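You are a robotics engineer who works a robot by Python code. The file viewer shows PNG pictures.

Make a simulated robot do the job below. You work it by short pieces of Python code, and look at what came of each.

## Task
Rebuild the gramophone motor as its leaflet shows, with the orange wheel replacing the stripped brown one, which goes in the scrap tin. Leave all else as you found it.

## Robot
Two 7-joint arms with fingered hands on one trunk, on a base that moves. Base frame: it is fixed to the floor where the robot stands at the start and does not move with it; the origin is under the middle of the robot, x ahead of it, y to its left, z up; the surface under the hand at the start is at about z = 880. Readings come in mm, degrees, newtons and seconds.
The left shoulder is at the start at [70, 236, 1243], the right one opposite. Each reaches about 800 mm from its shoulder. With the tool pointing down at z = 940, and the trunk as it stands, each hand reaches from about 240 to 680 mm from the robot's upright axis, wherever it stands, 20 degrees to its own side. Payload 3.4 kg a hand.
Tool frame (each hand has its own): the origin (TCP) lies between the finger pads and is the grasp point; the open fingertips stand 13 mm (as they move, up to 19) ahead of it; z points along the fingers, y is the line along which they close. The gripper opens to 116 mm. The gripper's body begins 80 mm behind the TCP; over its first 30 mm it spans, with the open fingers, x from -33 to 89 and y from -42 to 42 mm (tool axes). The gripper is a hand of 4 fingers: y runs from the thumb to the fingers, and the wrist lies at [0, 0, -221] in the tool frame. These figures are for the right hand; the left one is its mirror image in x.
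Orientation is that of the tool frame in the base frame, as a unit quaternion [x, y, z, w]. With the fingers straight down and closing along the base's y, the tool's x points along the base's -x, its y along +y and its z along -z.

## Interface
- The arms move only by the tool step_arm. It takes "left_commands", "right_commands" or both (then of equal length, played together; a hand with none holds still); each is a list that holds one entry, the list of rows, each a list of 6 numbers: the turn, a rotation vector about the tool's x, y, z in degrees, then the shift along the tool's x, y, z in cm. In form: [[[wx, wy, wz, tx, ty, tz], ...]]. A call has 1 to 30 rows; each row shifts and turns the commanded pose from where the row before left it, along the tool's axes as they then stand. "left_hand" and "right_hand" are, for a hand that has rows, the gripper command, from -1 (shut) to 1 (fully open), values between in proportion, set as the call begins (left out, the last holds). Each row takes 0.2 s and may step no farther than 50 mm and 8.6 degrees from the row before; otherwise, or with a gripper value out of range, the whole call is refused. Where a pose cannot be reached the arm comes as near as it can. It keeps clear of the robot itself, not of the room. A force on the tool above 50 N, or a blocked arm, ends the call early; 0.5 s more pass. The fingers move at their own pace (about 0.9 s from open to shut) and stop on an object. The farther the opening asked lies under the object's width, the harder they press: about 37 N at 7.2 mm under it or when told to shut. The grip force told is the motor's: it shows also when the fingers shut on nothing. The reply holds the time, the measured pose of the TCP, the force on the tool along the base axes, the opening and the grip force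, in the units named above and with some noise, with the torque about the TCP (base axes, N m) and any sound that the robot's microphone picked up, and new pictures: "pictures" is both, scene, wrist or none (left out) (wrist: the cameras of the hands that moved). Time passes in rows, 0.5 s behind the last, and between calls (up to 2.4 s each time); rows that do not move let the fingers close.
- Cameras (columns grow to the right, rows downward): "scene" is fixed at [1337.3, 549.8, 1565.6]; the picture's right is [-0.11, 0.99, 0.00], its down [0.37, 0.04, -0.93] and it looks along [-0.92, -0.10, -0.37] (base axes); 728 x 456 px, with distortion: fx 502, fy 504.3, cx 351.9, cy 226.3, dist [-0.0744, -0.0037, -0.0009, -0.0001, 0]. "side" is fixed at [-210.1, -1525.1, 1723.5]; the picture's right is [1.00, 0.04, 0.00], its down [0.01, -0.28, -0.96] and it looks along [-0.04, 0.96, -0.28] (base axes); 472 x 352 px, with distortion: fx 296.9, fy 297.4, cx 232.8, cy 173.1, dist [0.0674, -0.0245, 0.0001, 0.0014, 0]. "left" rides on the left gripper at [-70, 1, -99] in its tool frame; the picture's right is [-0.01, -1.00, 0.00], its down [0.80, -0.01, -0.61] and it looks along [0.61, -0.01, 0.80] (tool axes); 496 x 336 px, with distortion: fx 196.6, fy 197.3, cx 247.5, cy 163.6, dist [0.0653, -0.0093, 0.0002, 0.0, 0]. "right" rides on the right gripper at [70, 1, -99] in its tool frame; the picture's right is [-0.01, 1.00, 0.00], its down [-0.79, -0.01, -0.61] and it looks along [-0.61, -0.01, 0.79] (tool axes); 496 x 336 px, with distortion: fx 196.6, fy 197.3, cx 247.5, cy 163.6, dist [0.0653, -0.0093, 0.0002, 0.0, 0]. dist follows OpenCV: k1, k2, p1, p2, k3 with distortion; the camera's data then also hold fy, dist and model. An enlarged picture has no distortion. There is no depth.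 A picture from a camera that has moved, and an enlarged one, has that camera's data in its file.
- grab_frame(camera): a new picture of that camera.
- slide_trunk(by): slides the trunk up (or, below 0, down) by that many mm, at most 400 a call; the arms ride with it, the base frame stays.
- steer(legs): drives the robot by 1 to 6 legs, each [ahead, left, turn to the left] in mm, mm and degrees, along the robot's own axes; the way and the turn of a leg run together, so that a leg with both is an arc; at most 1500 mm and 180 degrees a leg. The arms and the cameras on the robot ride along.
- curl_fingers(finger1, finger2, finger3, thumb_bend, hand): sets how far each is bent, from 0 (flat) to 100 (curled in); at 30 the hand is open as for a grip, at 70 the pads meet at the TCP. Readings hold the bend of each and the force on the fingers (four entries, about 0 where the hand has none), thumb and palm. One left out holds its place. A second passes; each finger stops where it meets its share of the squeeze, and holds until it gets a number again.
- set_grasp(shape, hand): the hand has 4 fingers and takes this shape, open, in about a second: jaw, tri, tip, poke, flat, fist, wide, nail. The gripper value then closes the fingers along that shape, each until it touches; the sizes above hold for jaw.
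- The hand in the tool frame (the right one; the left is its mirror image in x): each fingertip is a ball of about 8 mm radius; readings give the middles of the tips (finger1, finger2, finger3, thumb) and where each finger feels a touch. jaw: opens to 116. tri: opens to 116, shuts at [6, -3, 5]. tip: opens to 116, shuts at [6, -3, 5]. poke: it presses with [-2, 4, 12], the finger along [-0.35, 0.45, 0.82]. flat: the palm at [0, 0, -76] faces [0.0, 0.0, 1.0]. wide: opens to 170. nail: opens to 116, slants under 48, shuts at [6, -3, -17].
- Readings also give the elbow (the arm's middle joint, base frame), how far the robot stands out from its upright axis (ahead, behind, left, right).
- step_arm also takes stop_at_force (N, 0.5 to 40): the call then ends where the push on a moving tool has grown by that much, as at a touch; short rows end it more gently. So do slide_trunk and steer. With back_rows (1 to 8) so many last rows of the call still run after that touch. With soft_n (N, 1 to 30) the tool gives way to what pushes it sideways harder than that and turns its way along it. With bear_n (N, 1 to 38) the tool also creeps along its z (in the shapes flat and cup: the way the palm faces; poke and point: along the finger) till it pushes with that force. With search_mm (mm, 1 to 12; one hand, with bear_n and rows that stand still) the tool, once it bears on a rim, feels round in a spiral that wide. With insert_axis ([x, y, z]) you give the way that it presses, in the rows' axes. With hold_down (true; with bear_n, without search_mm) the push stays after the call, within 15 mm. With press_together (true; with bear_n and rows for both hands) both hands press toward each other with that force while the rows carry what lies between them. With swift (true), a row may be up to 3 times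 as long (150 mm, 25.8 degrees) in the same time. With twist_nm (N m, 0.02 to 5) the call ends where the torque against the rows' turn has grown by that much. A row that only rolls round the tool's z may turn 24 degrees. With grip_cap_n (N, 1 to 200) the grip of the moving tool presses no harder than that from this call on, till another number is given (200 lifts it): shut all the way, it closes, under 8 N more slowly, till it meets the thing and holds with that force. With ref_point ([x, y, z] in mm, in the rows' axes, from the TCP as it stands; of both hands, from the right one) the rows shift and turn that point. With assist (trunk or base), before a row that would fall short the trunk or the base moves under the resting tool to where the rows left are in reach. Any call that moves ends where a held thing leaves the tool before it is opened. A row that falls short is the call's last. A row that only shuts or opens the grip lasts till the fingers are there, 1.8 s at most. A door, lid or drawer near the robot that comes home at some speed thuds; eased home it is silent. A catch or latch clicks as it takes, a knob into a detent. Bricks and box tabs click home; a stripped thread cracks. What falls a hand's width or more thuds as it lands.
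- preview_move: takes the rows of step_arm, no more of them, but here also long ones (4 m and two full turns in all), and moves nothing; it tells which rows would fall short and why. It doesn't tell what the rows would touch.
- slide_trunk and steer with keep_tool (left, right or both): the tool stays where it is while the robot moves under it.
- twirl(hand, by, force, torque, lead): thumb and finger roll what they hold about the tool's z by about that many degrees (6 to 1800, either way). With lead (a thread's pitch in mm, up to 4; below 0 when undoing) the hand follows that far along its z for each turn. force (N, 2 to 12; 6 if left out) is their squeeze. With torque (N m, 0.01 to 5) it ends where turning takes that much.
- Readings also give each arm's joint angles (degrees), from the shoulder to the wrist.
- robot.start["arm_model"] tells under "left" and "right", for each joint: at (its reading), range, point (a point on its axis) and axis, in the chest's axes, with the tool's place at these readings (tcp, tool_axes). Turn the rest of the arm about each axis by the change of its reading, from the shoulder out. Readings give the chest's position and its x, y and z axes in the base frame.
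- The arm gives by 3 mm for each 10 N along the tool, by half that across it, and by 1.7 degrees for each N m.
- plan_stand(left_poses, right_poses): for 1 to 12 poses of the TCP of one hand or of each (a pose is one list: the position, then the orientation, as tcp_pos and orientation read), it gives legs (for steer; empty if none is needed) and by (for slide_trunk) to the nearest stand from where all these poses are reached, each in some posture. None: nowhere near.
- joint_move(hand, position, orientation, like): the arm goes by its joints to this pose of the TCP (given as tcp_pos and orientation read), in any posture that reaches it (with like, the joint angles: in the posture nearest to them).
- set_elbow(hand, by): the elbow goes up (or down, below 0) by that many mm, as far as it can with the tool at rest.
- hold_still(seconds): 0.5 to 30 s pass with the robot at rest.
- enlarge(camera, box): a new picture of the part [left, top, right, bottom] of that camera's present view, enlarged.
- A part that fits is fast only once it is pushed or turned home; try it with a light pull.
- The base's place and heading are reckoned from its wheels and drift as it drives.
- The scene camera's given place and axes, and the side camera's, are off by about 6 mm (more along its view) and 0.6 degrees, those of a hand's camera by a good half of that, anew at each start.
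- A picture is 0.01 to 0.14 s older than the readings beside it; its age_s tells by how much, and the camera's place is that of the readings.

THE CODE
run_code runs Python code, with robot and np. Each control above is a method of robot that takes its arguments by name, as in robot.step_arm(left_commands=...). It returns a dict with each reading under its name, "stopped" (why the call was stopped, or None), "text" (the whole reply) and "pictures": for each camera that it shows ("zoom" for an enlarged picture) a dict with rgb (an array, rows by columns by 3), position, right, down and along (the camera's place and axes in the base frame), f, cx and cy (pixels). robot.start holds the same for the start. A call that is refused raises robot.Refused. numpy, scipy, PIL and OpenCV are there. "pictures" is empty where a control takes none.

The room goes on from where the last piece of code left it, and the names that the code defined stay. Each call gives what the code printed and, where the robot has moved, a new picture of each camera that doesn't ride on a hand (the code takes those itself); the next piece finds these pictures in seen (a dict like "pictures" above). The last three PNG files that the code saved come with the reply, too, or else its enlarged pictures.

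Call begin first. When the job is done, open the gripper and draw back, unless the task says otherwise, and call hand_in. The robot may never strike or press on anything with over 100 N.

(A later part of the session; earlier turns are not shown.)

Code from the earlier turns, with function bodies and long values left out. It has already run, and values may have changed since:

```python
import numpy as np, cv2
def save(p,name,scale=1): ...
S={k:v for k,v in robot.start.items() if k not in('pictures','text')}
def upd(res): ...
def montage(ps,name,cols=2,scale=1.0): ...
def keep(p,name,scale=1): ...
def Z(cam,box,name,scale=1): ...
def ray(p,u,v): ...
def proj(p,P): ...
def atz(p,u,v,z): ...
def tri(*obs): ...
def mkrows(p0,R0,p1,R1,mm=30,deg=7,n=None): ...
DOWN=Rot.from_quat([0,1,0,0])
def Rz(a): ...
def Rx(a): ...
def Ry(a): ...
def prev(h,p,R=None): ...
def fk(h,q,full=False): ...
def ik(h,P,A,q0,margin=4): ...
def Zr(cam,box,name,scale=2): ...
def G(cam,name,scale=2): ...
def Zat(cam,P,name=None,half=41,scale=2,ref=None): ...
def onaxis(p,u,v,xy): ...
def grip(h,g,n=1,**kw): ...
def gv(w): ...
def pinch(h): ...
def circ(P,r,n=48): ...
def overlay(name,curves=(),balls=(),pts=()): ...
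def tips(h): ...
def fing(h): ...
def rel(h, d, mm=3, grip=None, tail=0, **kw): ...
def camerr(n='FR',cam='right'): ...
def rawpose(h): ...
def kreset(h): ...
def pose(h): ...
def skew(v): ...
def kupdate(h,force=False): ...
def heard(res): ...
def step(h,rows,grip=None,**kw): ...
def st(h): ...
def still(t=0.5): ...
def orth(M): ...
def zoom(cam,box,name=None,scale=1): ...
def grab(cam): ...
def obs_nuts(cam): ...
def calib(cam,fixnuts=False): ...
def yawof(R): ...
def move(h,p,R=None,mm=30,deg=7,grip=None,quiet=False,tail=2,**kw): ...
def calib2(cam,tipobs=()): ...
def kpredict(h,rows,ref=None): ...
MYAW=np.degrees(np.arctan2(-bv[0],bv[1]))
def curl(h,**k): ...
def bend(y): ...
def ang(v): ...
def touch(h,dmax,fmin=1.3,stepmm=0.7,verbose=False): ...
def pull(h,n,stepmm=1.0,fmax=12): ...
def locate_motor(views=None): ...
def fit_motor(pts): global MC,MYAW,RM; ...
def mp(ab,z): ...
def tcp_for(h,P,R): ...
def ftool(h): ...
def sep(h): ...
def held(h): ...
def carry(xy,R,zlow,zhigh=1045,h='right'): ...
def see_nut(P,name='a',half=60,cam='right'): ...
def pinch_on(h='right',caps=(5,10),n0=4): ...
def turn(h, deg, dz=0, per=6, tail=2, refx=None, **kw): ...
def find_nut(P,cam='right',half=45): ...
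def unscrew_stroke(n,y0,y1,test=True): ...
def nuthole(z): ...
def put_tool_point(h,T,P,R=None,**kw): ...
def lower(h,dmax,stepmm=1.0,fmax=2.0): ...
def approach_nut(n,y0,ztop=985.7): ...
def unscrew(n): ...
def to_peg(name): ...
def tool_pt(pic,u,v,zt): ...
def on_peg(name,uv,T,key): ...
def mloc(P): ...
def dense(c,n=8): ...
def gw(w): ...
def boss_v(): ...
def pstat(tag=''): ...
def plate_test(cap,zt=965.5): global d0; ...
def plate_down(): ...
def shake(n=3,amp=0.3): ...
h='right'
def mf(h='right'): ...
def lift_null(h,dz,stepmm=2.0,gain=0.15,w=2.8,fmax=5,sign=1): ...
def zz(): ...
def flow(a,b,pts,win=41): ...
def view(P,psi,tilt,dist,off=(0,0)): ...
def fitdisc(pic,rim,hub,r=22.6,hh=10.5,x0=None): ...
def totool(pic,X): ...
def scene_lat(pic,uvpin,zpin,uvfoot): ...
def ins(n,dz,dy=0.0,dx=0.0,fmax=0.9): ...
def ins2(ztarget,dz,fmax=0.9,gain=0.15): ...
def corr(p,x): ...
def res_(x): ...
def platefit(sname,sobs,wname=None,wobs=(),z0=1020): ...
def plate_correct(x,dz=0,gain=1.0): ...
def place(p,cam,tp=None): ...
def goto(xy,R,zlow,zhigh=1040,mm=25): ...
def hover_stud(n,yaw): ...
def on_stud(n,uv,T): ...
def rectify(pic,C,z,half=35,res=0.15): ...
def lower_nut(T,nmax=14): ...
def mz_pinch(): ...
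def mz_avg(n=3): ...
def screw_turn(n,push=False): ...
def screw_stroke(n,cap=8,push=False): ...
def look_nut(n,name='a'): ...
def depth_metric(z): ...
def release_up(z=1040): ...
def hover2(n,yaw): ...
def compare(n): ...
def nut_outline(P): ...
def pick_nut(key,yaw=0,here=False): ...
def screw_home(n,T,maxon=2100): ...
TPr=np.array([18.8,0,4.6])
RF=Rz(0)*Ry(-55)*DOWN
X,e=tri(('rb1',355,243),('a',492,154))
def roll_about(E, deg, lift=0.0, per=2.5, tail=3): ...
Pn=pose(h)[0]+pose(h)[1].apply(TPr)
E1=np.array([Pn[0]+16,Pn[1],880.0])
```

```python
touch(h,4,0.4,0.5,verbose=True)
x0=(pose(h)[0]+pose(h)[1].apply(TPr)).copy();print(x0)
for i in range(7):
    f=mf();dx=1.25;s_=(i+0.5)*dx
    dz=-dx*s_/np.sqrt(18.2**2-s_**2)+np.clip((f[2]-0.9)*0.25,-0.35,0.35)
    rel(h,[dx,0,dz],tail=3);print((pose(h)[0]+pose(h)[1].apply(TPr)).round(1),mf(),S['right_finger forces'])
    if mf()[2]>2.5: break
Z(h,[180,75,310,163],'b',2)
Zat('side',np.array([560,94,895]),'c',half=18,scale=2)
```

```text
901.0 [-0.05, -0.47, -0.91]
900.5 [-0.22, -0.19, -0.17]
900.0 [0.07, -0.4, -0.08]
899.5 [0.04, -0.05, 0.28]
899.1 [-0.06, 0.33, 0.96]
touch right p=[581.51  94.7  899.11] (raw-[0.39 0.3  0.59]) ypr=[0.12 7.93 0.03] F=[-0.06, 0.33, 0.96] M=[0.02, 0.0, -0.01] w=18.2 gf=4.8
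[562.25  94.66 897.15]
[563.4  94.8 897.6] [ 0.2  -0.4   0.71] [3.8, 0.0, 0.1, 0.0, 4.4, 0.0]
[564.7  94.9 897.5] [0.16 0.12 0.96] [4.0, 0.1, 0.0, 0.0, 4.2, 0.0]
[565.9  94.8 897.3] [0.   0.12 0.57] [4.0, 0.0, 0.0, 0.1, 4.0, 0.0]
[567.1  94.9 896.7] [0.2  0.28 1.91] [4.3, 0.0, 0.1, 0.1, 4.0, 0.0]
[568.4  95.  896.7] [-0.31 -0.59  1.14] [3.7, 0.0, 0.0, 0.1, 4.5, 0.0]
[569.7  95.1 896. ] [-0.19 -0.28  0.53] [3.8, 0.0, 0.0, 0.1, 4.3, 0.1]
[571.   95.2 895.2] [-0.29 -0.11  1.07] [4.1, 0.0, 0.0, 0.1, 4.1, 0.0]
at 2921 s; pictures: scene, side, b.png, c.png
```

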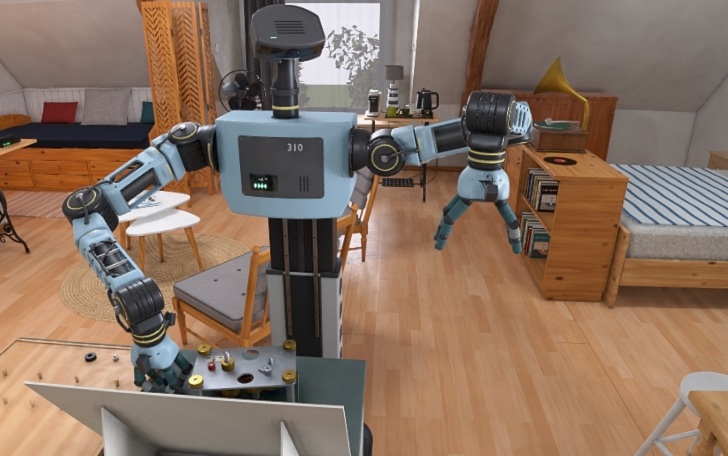

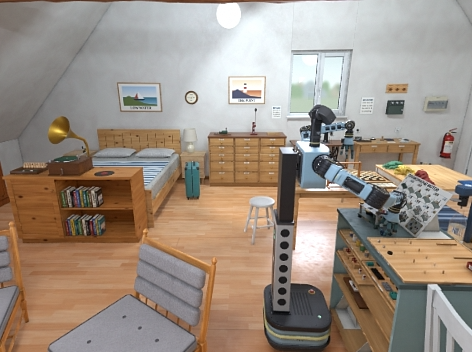

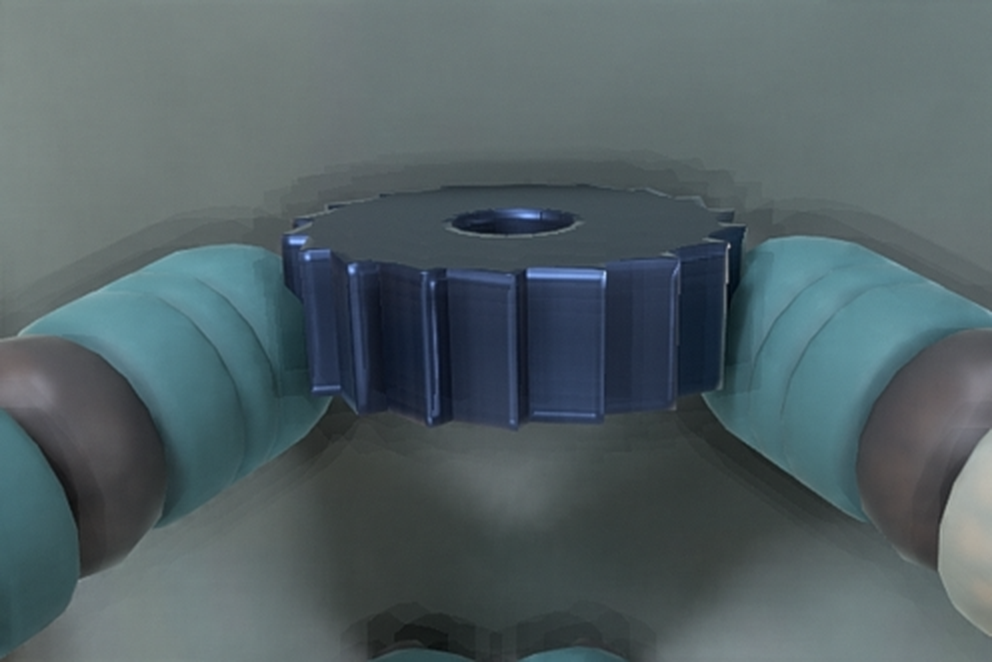

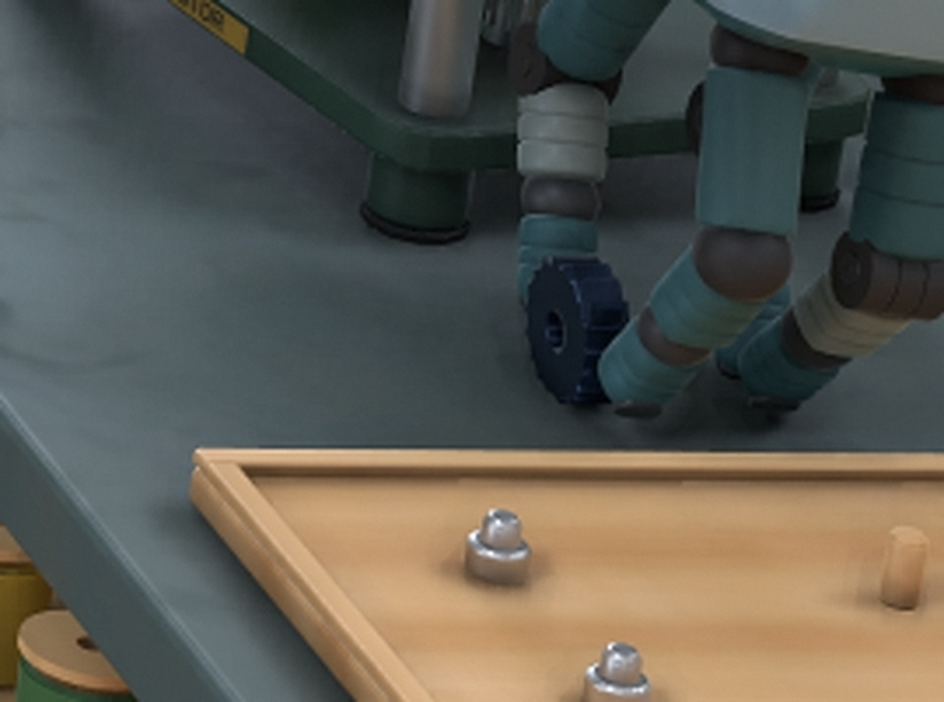

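```python
rel(h,[0.3,0,0],tail=2)
grip(h,gv(40),4);print(st(h),fing(h))
Z(h,[180,75,310,163],'a',2)
Pn=pose(h)[0]+pose(h)[1].apply(TPr);print(Pn)
rel(h,[-3.5,0,0.5],tail=1)
Pn=pose(h)[0]+pose(h)[1].apply(TPr)
roll_about(Pn,-28);print(st(h),S['right_finger forces'])
Z(h,[180,75,310,163],'r90a',2)
Zat('side',np.array([560,94,895]),'c',half=18,scale=2)
```

```text
right p=[590.6   95.39 897.24] (raw-[0.3  1.01 0.36]) ypr=[0.13 7.93 0.04] F=[0.04, -0.09, 0.4] M=[0.01, -0.02, -0.03] w=41.0 gf=0.1 ff=[0.0, 1.3, 0.0, 0.0, 0.0, 0.0] tips=[[19.2, 29.3, 3.5], [-19.5, 28.2, 4.3], [-19.3, -27.3, 4.9], [17.9, -28.4, 4.1]]
[571.34  95.35 895.28]
right p=[583.89  95.3  906.44] (raw-[ 0.21 -0.9  -0.34]) ypr=[  0.16 -20.05  -0.05] F=[0.13, -0.36, -0.15] M=[-0.01, 0.01, 0.01] w=41.0 gf=0.2 [0.0, 0.0, 0.1, 0.0, 0.0, 0.1]
at 2927 s; pictures: scene, side, a.png, r90a.png, c.png
```

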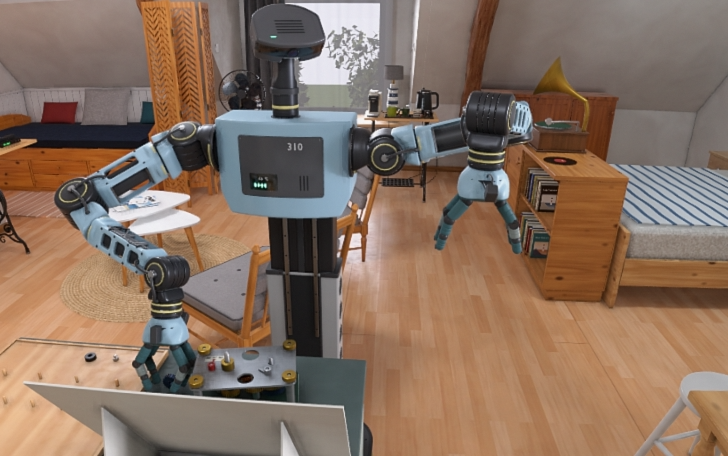

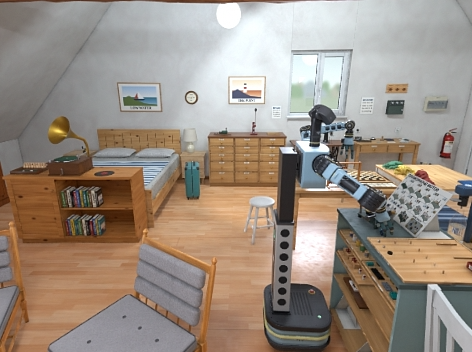

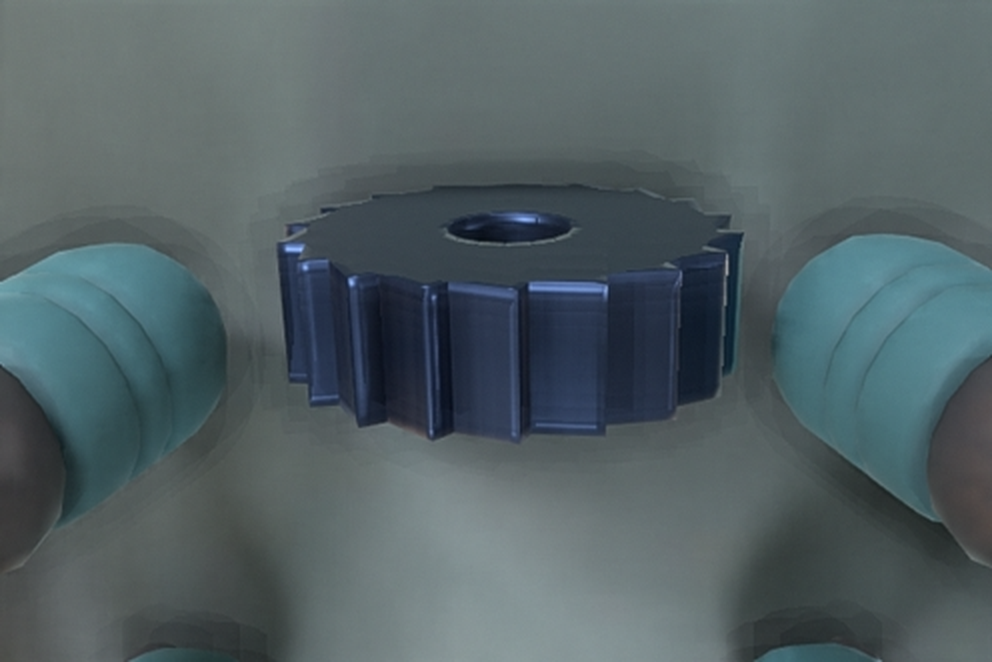

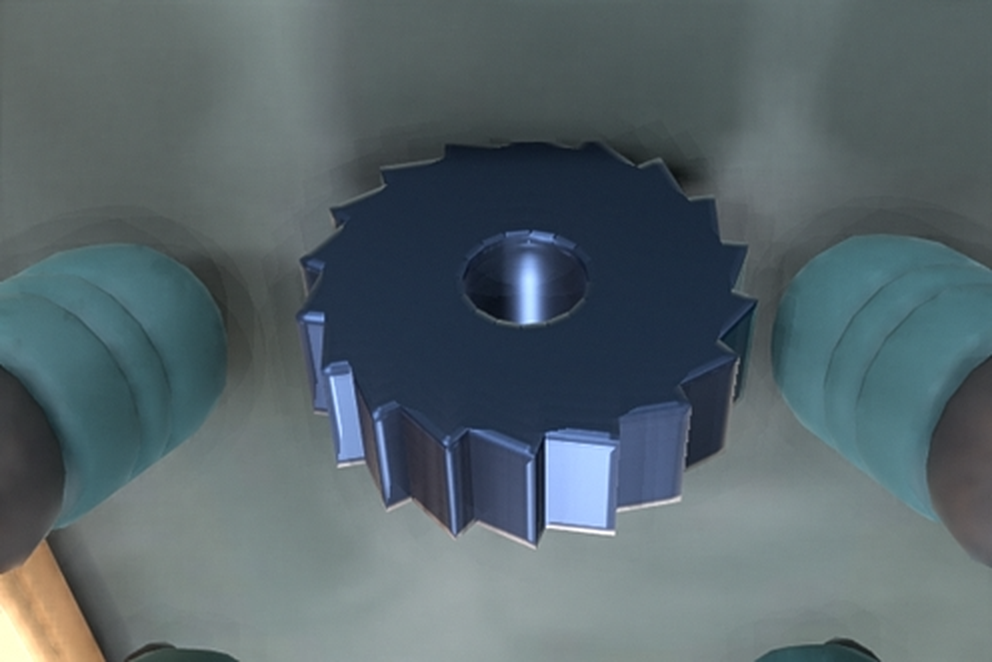

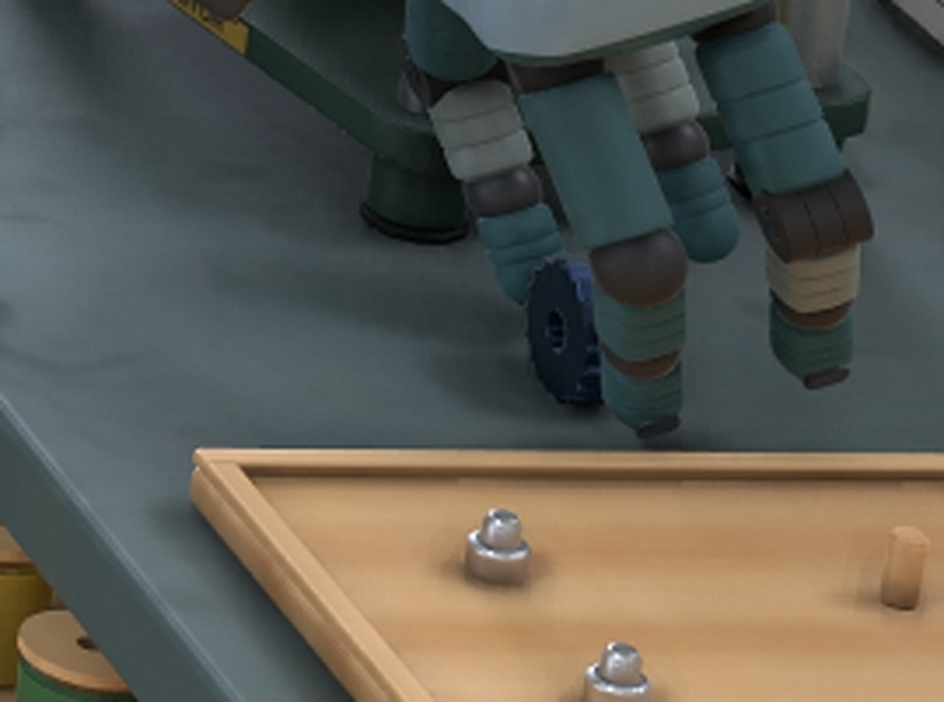

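```python
X,e=tri(('a',508,228),('r90a',525,278));print(X,e,'pinch',pose(h)[0]+pose(h)[1].apply(TPr))
Pn=pose(h)[0]+pose(h)[1].apply(TPr)
roll_about(Pn,-30);print(st(h),S['right_finger forces'])
Z(h,[180,75,310,163],'r90b',2)
```

```text
[563.75  97.14 893.95] [0.55, 0.55] pinch [567.81  95.25 895.67]
right p=[576.58  95.63 912.94] (raw-[ 0.62  0.87 -0.24]) ypr=[  0.22 -50.06  -0.16] F=[0.13, 0.14, 0.51] M=[0.0, -0.01, 0.01] w=41.0 gf=0.0 [0.0, 0.0, 0.0, 0.0, 0.0, 0.1]
at 2931 s; pictures: scene, side, r90b.png
```

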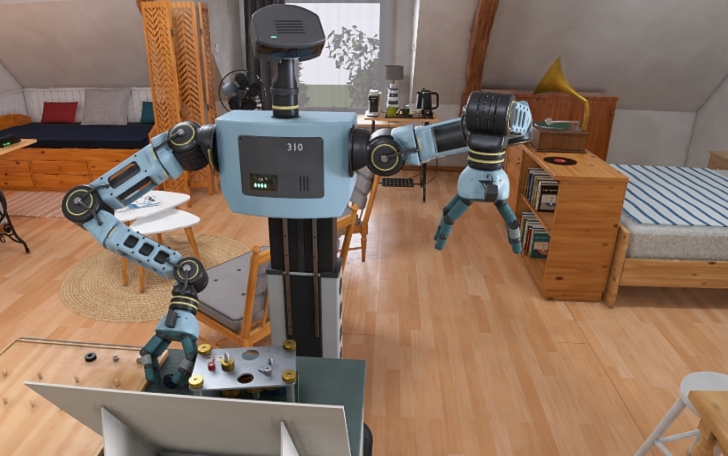

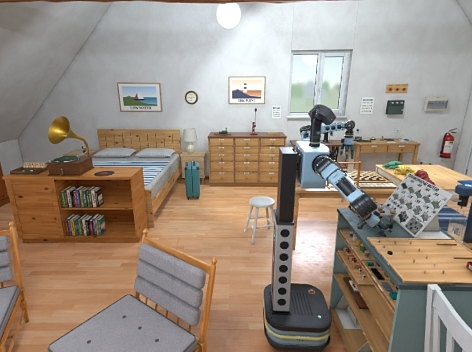

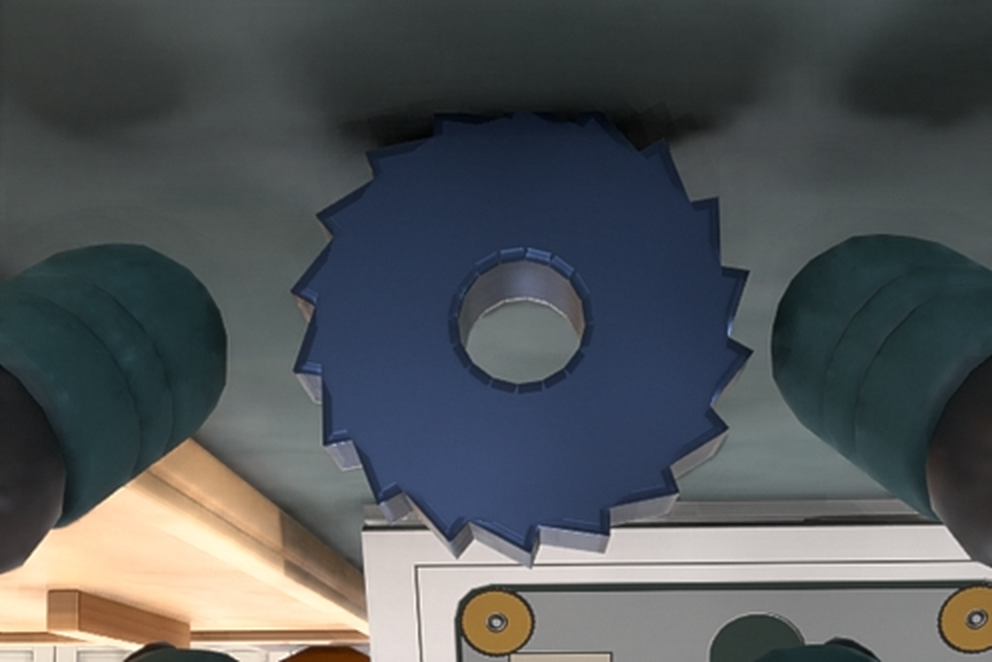

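```python
X,e=tri(('a',508,228),('r90a',525,278),('r90b',522,320));print(X,e)
o,d=ray('r90b',522,320);X=o+d*(X[0]-o[0])/d[0];print(X)
Pn=pose(h)[0]+pose(h)[1].apply(TPr);print(Pn)
rel(h,X+[5.0,0,0]-Pn,mm=1,tail=3)
pinch_on(h,caps=(5,7),n0=6);print(st(h),fing(h))
Z(h,[180,75,310,163],'a',2)
Pn=pose(h)[0]+pose(h)[1].apply(TPr);E2=np.array([Pn[0]+5,Pn[1],880.0])
rel(h,[0,0,1.5],tail=1)
roll_about(E2+[0,0,1.5],35);print(st(h),S['right_finger forces'],pose(h)[0]+pose(h)[1].apply(TPr))
Z(h,[180,75,310,163],'b',2)
Zat('side',np.array([570,94,895]),'c',half=18,scale=2)
```

```text
[563.08  97.36 895.46] [0.82, 0.63, 0.52]
[563.08  97.79 895.77]
[568.04  95.58 895.57]
pinch: Ftool [-0.2  -0.17 -0.05] gf 6.8 sep 42.8 [1.5, 0.0, 0.0, 0.0, 1.6, 0.1] [[19.1, 14.9, 5.3], None, None, [18.0, -15.4, 5.1]]
right p=[576.5   97.76 913.01] (raw-[-0.6  -0.26 -0.21]) ypr=[  0.22 -50.06  -0.16] F=[0.09, -0.17, 0.19] M=[-0.04, 0.03, 0.0] w=16.0 gf=6.8 ff=[1.5, 0.0, 0.0, 0.0, 1.6, 0.1] tips=[[19.2, 22.0, 5.1], [-18.5, 5.8, 4.9], [-19.0, -6.3, 5.4], [17.4, -20.8, 4.3]]
right p=[594.9   97.07 906.2 ] (raw-[ 0.6  -1.27 -0.3 ]) ypr=[  0.12 -15.06  -0.06] F=[0.07, -0.16, 0.16] M=[-0.01, -0.03, -0.05] w=15.7 gf=7.0 [5.6, 0.0, 0.0, 0.0, 5.6, 0.0] [577.94  97.03 896.87]
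at 2939 s; pictures: scene, side, a.png, b.png, c.png
```

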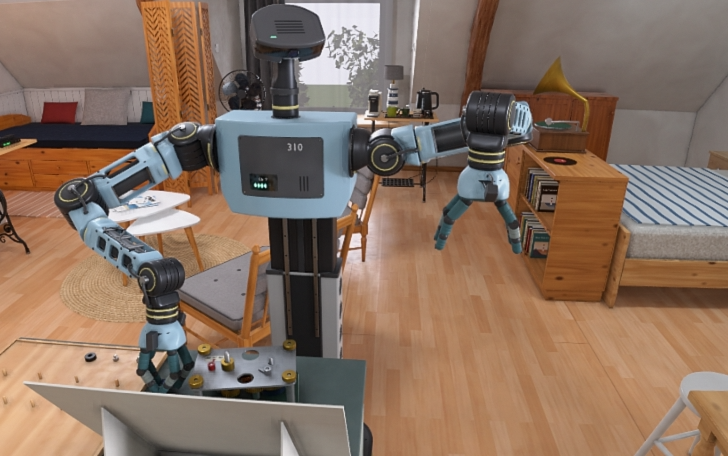

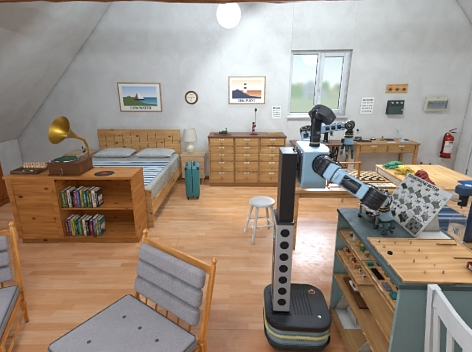

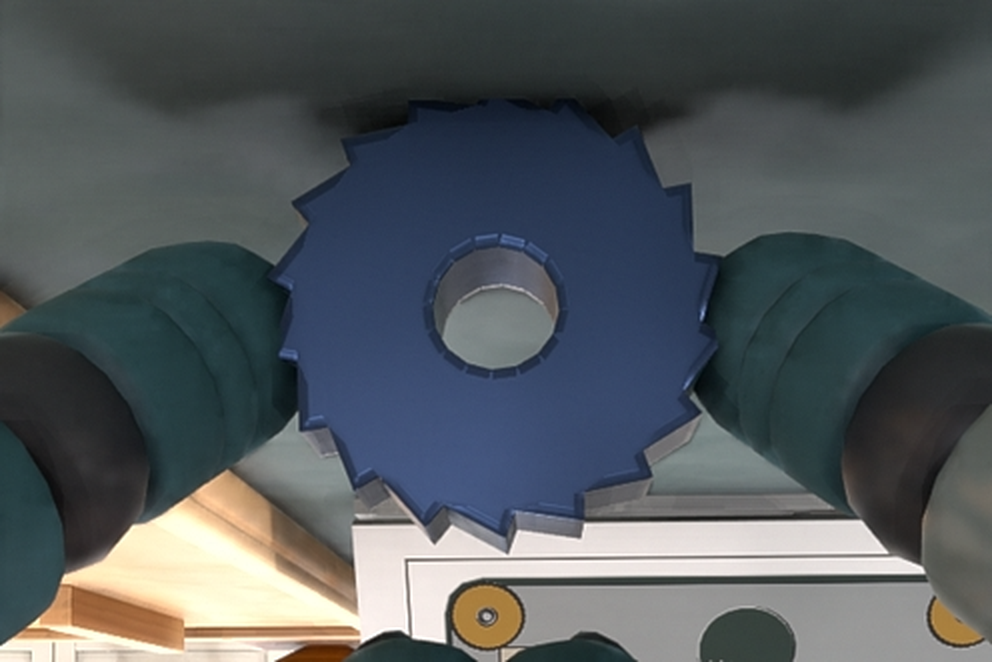

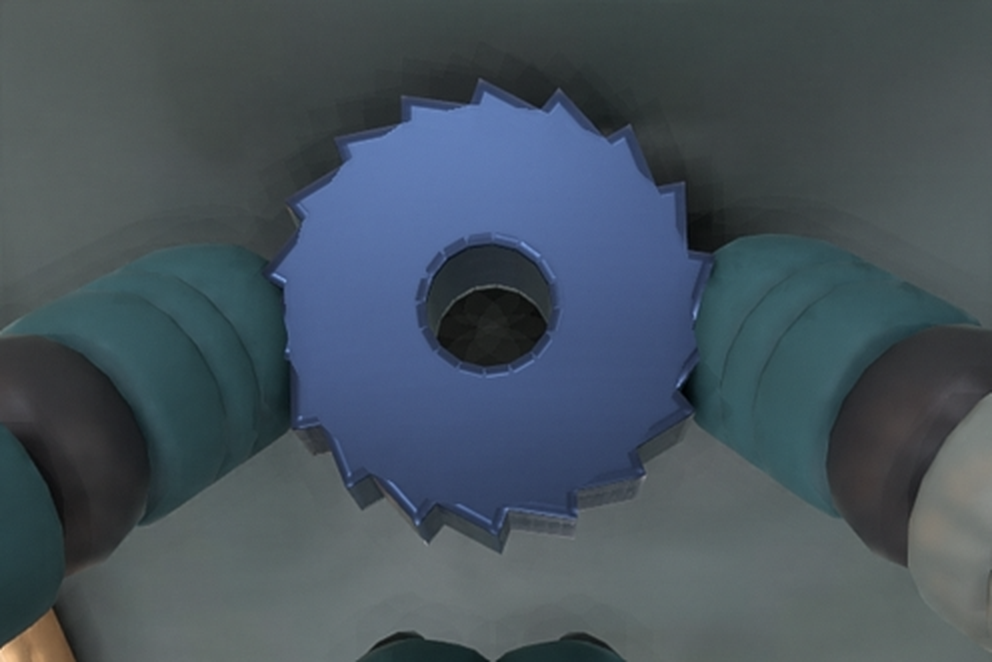

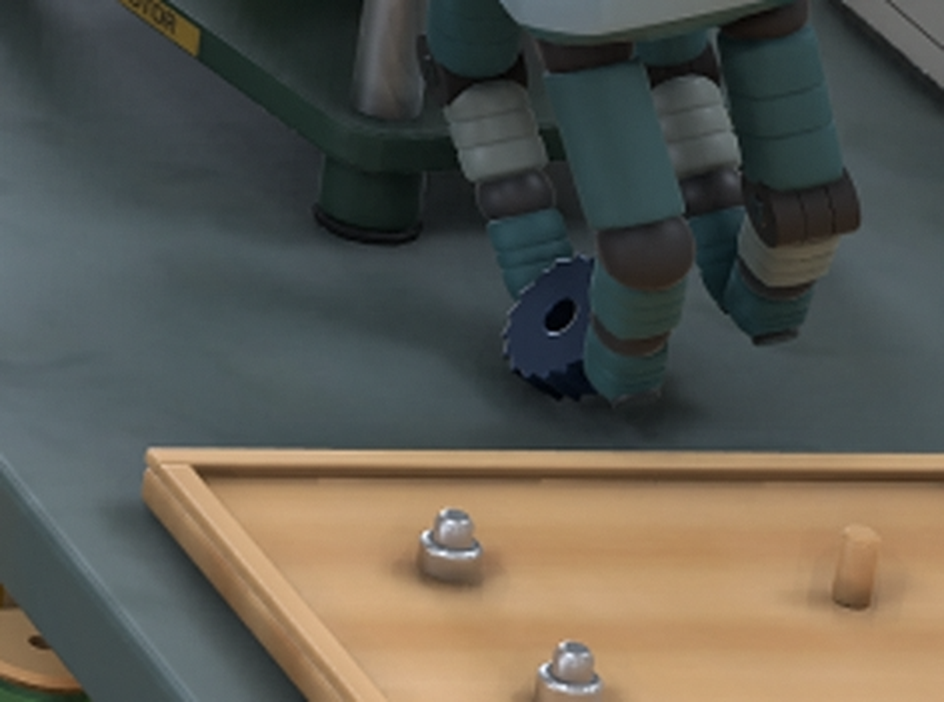

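```python
rel(h,[0,0,-1.6],tail=3);print(mf())
rr=15.0
al=np.radians(np.linspace(55,17,9))
hgt=rr*np.sin(al)+5*np.cos(al);fw=rr*np.cos(al)-5*np.sin(al)
for i in range(1,9):
    rel(h,[fw[i]-fw[i-1],0,hgt[i]-hgt[i-1]],tail=3);print((pose(h)[0]+pose(h)[1].apply(TPr)).round(1),mf(),S['right_finger forces'])
    if mf()[2]>2.5: break
Z(h,[180,75,310,163],'b',2)
Zat('side',np.array([580,94,895]),'c',half=18,scale=2)
```

```text
[0.29 0.12 0.11]
[579.   97.1 895.1] [ 0.26 -0.17  0.52] [5.6, 0.0, 0.1, 0.1, 5.9, 0.1]
[580.3  96.9 894.8] [-0.15  0.4   0.08] [5.9, 0.0, 0.0, 0.0, 5.6, 0.0]
[581.4  96.9 894.3] [-0.15 -0.07 -0.02] [5.9, 0.0, 0.0, 0.0, 5.6, 0.0]
[582.6  96.8 893.5] [-0.17  0.21  0.36] [5.9, 0.1, 0.0, 0.0, 5.8, 0.0]
[583.6  97.  892.9] [-0.6  -0.47  0.67] [5.8, 0.0, 0.0, 0.0, 6.0, 0.0]
[584.6  97.  892. ] [-0.06  0.13  1.25] [6.0, 0.0, 0.0, 0.1, 5.8, 0.1]
[585.5  97.  891. ] [ 0.8  -0.12  2.14] [5.8, 0.0, 0.0, 0.0, 6.4, 0.1]
[586.2  97.  890.2] [0.83 0.31 1.09] [6.0, 0.0, 0.0, 0.0, 6.1, 0.0]
at 2948 s; pictures: scene, side, b.png, c.png
```

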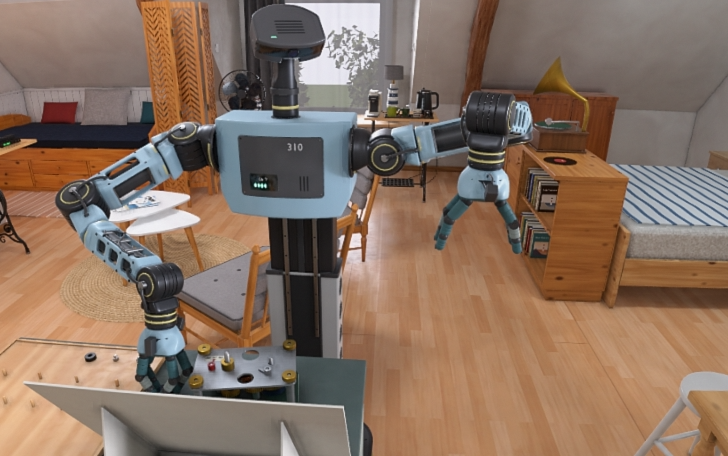

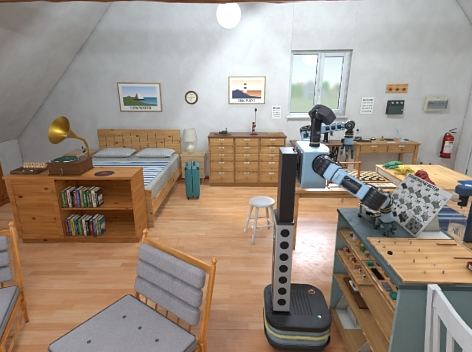

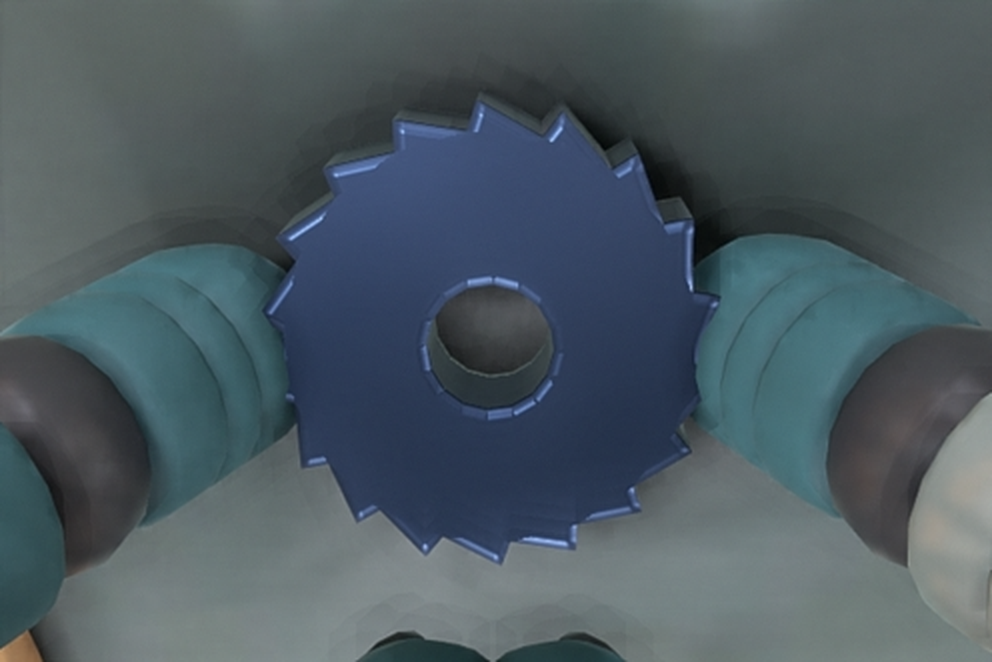

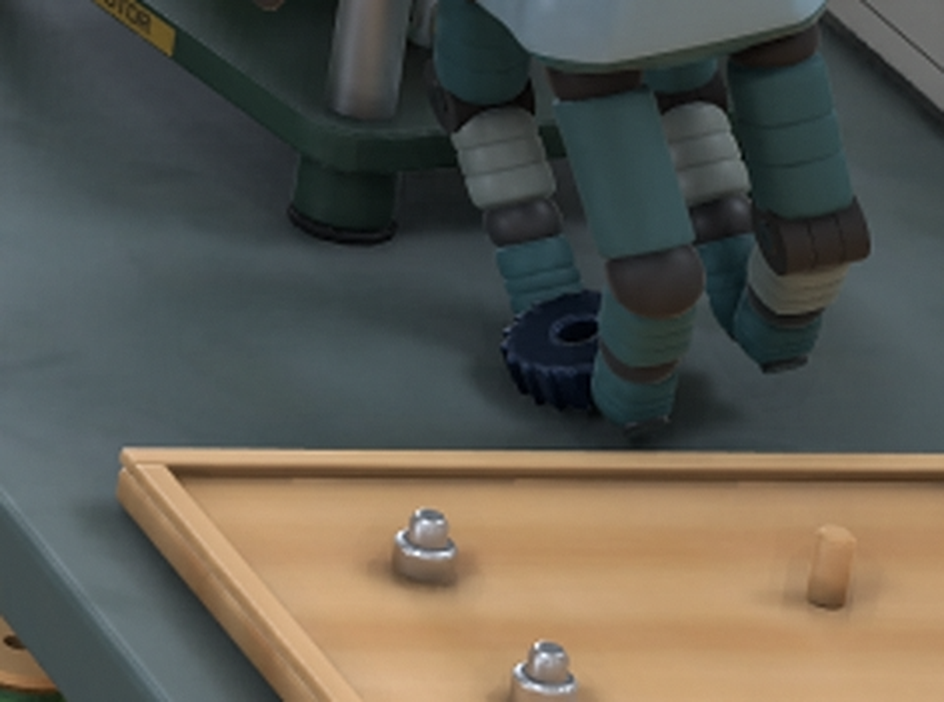

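```python
Pn=pose(h)[0]+pose(h)[1].apply(TPr)
for k in range(3):
    roll_about(Pn,-5.7,per=2);print(mf(),S['right_finger forces'])
rel(h,[0,0,14],mm=2,tail=2)
Pn=pose(h)[0]+pose(h)[1].apply(TPr)
roll_about(Pn,26,per=3);print(st(h),fing(h))
Z(h,[205,92,285,146],'b',2)
Zat('side',np.array([585,97,905]),'c',half=18,scale=2)
```

```text
[ 0.72 -0.04  2.05] [5.9, 0.1, 0.0, 0.0, 6.2, 0.1]
[0.6  0.55 1.36] [6.1, 0.0, 0.1, 0.0, 5.9, 0.0]
[ 0.76 -0.43  1.36] [5.8, 0.0, 0.1, 0.0, 6.1, 0.0]
right p=[604.21  97.08 911.03] (raw-[0.49 0.42 0.57]) ypr=[ 0.12 -6.18  0.06] F=[0.02, -0.19, -0.95] M=[-0.04, -0.01, 0.03] w=15.8 gf=7.0 ff=[5.7, 0.0, 0.0, 0.0, 5.8, 0.0] tips=[[18.4, 21.4, 3.2], [-18.8, 4.9, 5.0], [-18.6, -6.3, 5.7], [18.4, -21.3, 4.9]]
at 2956 s; pictures: scene, side, b.png, c.png
```

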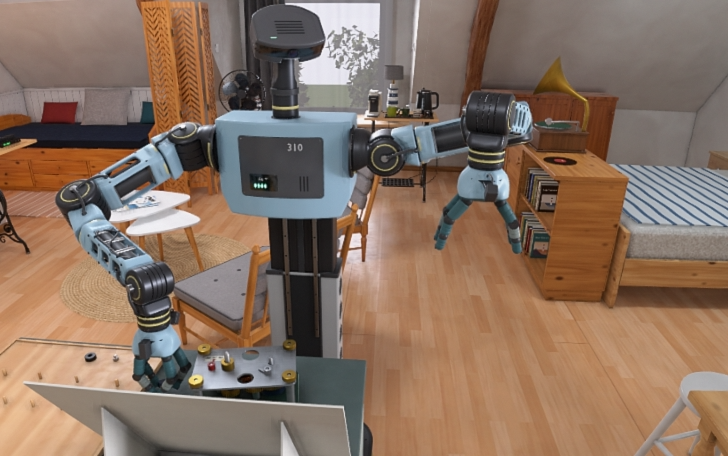

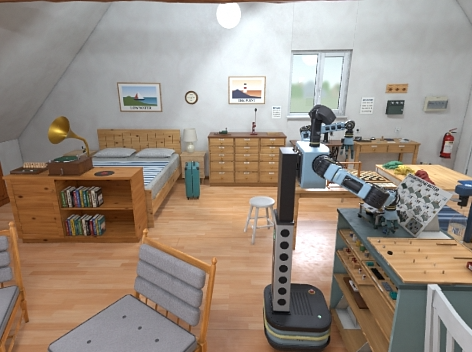

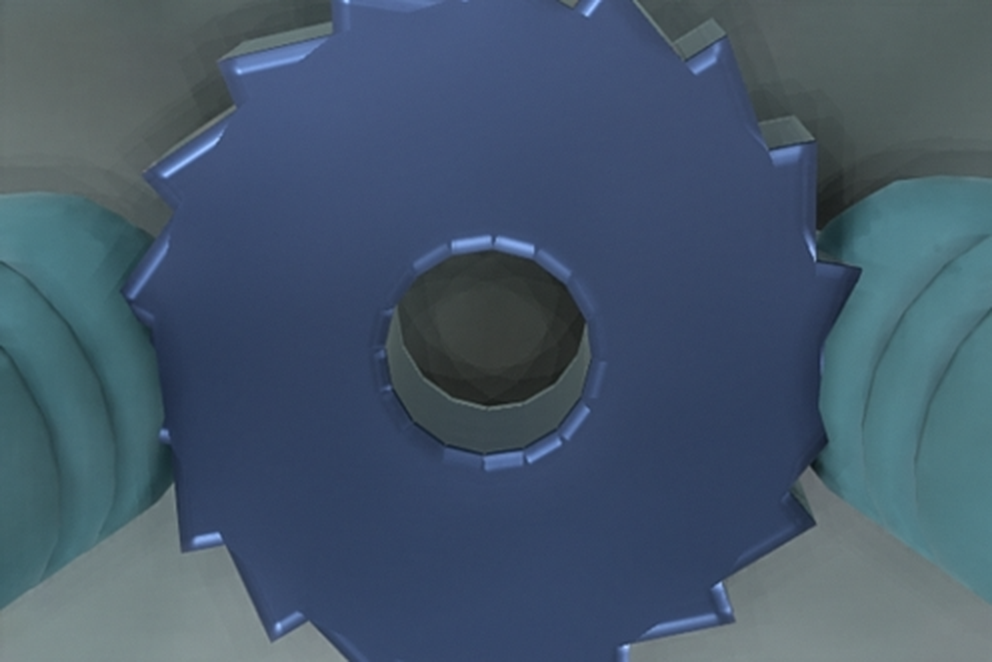

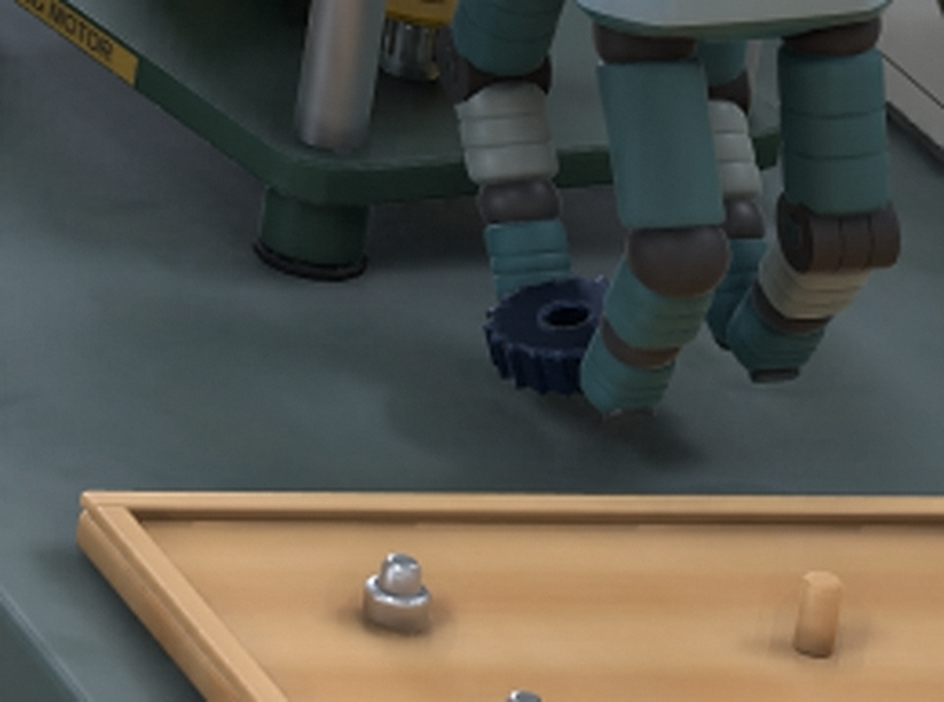

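```python
Pn=pose(h)[0]+pose(h)[1].apply(TPr)
rel(h,[0,0,25],mm=3,tail=0)
RR=Rz(MYAW)*Ry(14)*DOWN
put_tool_point(h,TPr,[620,0,935],RR,mm=6,deg=2,tail=3)
curl(h,finger2=5,finger3=5);still(1);print(st(h),fing(h),S['right_bend'])
Z(h,[205,92,285,146],'b',2)
G(h,'a',2)
```

```text
right p=[638.89   5.05 934.82] (raw-[ 0.01  0.85 -0.12]) ypr=[12.26 13.99 -0.02] F=[0.12, -0.09, -0.54] M=[-0.01, 0.01, 0.0] w=15.8 gf=6.8
right p=[638.89   5.05 934.82] (raw-[ 1.11 -1.35  0.58]) ypr=[12.26 13.99 -0.02] F=[-0.19, 0.14, -0.66] M=[-0.01, -0.05, 0.03] w=26.2 gf=5.9 ff=[5.8, 0.1, 0.0, 0.1, 5.8, 0.0] tips=[[18.4, 20.8, 4.1], [-18.5, 20.7, 9.3], [-19.7, -21.4, 9.1], [18.0, -20.6, 4.5]] [62.0, 60.0, 59.0, 61.0]
at 2964 s; pictures: scene, side, b.png, a.png
```

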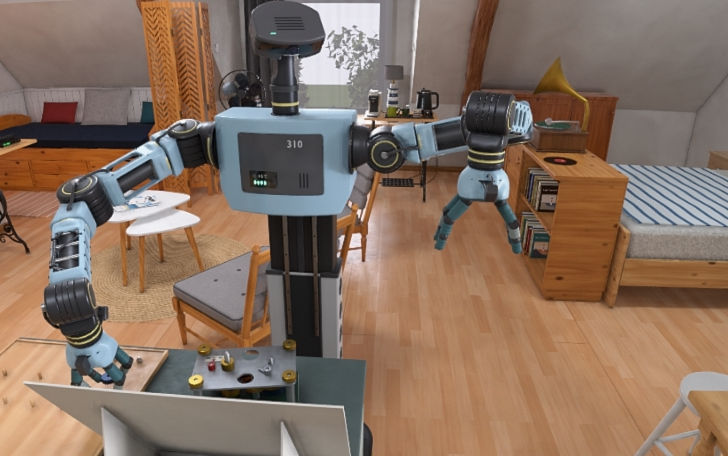

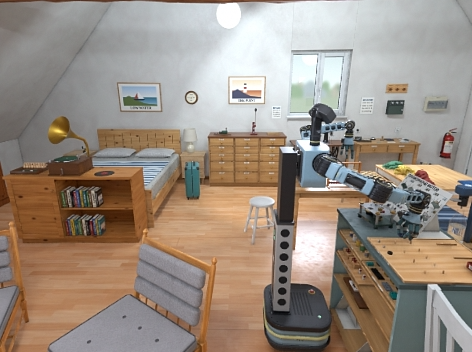

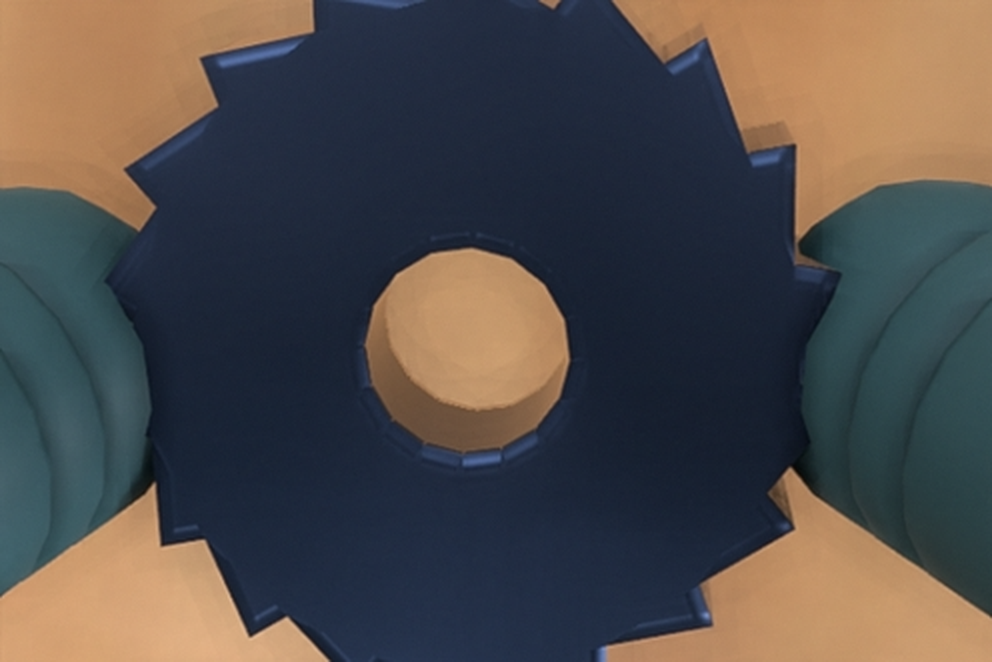

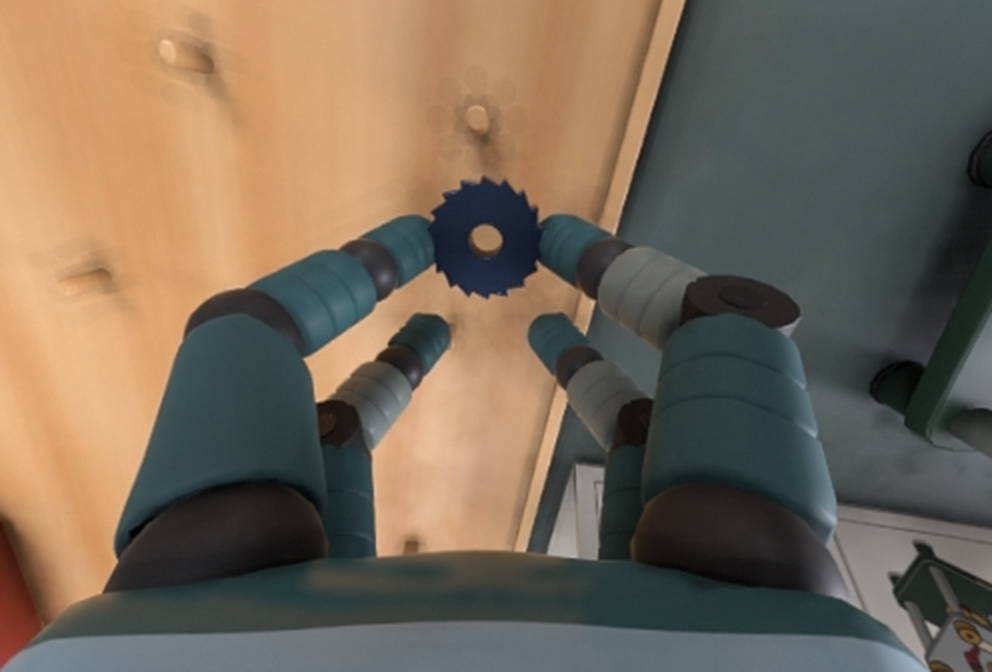

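```python
for i in range(6):
    res=curl(h,finger2=5,finger3=5);print(S['right_bend'],fing(h))
    if max(S['right_bend'][1:3])<12 or not held(h): break
Z(h,[205,92,285,146],'b',2)
G(h,'a',2)
```

```text
[62.0, 51.0, 50.0, 61.0] ff=[5.7, 0.0, 0.0, 0.0, 5.9, 0.0] tips=[[18.4, 20.8, 4.1], [-18.9, 33.9, 10.1], [-19.0, -36.0, 10.6], [18.0, -20.6, 4.5]]
[62.0, 42.0, 39.0, 61.0] ff=[5.8, 0.0, 0.0, 0.0, 5.7, 0.0] tips=[[18.4, 20.8, 4.1], [-18.7, 49.1, 8.9], [-19.1, -52.2, 8.7], [18.0, -20.6, 4.5]]
[62.0, 32.0, 30.0, 61.0] ff=[5.8, 0.1, 0.0, 0.0, 5.9, 0.0] tips=[[18.4, 20.8, 4.1], [-18.2, 62.6, 4.0], [-19.4, -66.2, 4.3], [18.0, -20.6, 4.5]]
[62.0, 21.0, 16.0, 61.0] ff=[5.8, 0.0, 0.1, 0.0, 5.8, 0.0] tips=[[18.4, 20.8, 4.1], [-18.9, 73.9, -1.9], [-19.0, -78.8, -2.2], [18.0, -20.6, 4.5]]
[62.0, 18.0, 10.0, 61.0] ff=[5.8, 0.0, 0.1, 0.0, 5.8, 0.1] tips=[[18.4, 20.8, 4.1], [-19.3, 77.8, -2.2], [-19.5, -83.7, -6.3], [18.0, -20.6, 4.5]]
[62.0, 15.0, 10.0, 61.0] ff=[5.8, 0.0, 0.0, 0.0, 5.9, 0.0] tips=[[18.4, 20.8, 4.1], [-18.8, 80.3, -3.0], [-19.5, -83.7, -6.3], [18.0, -20.6, 4.5]]
at 2971 s; pictures: scene, side, b.png, a.png
```

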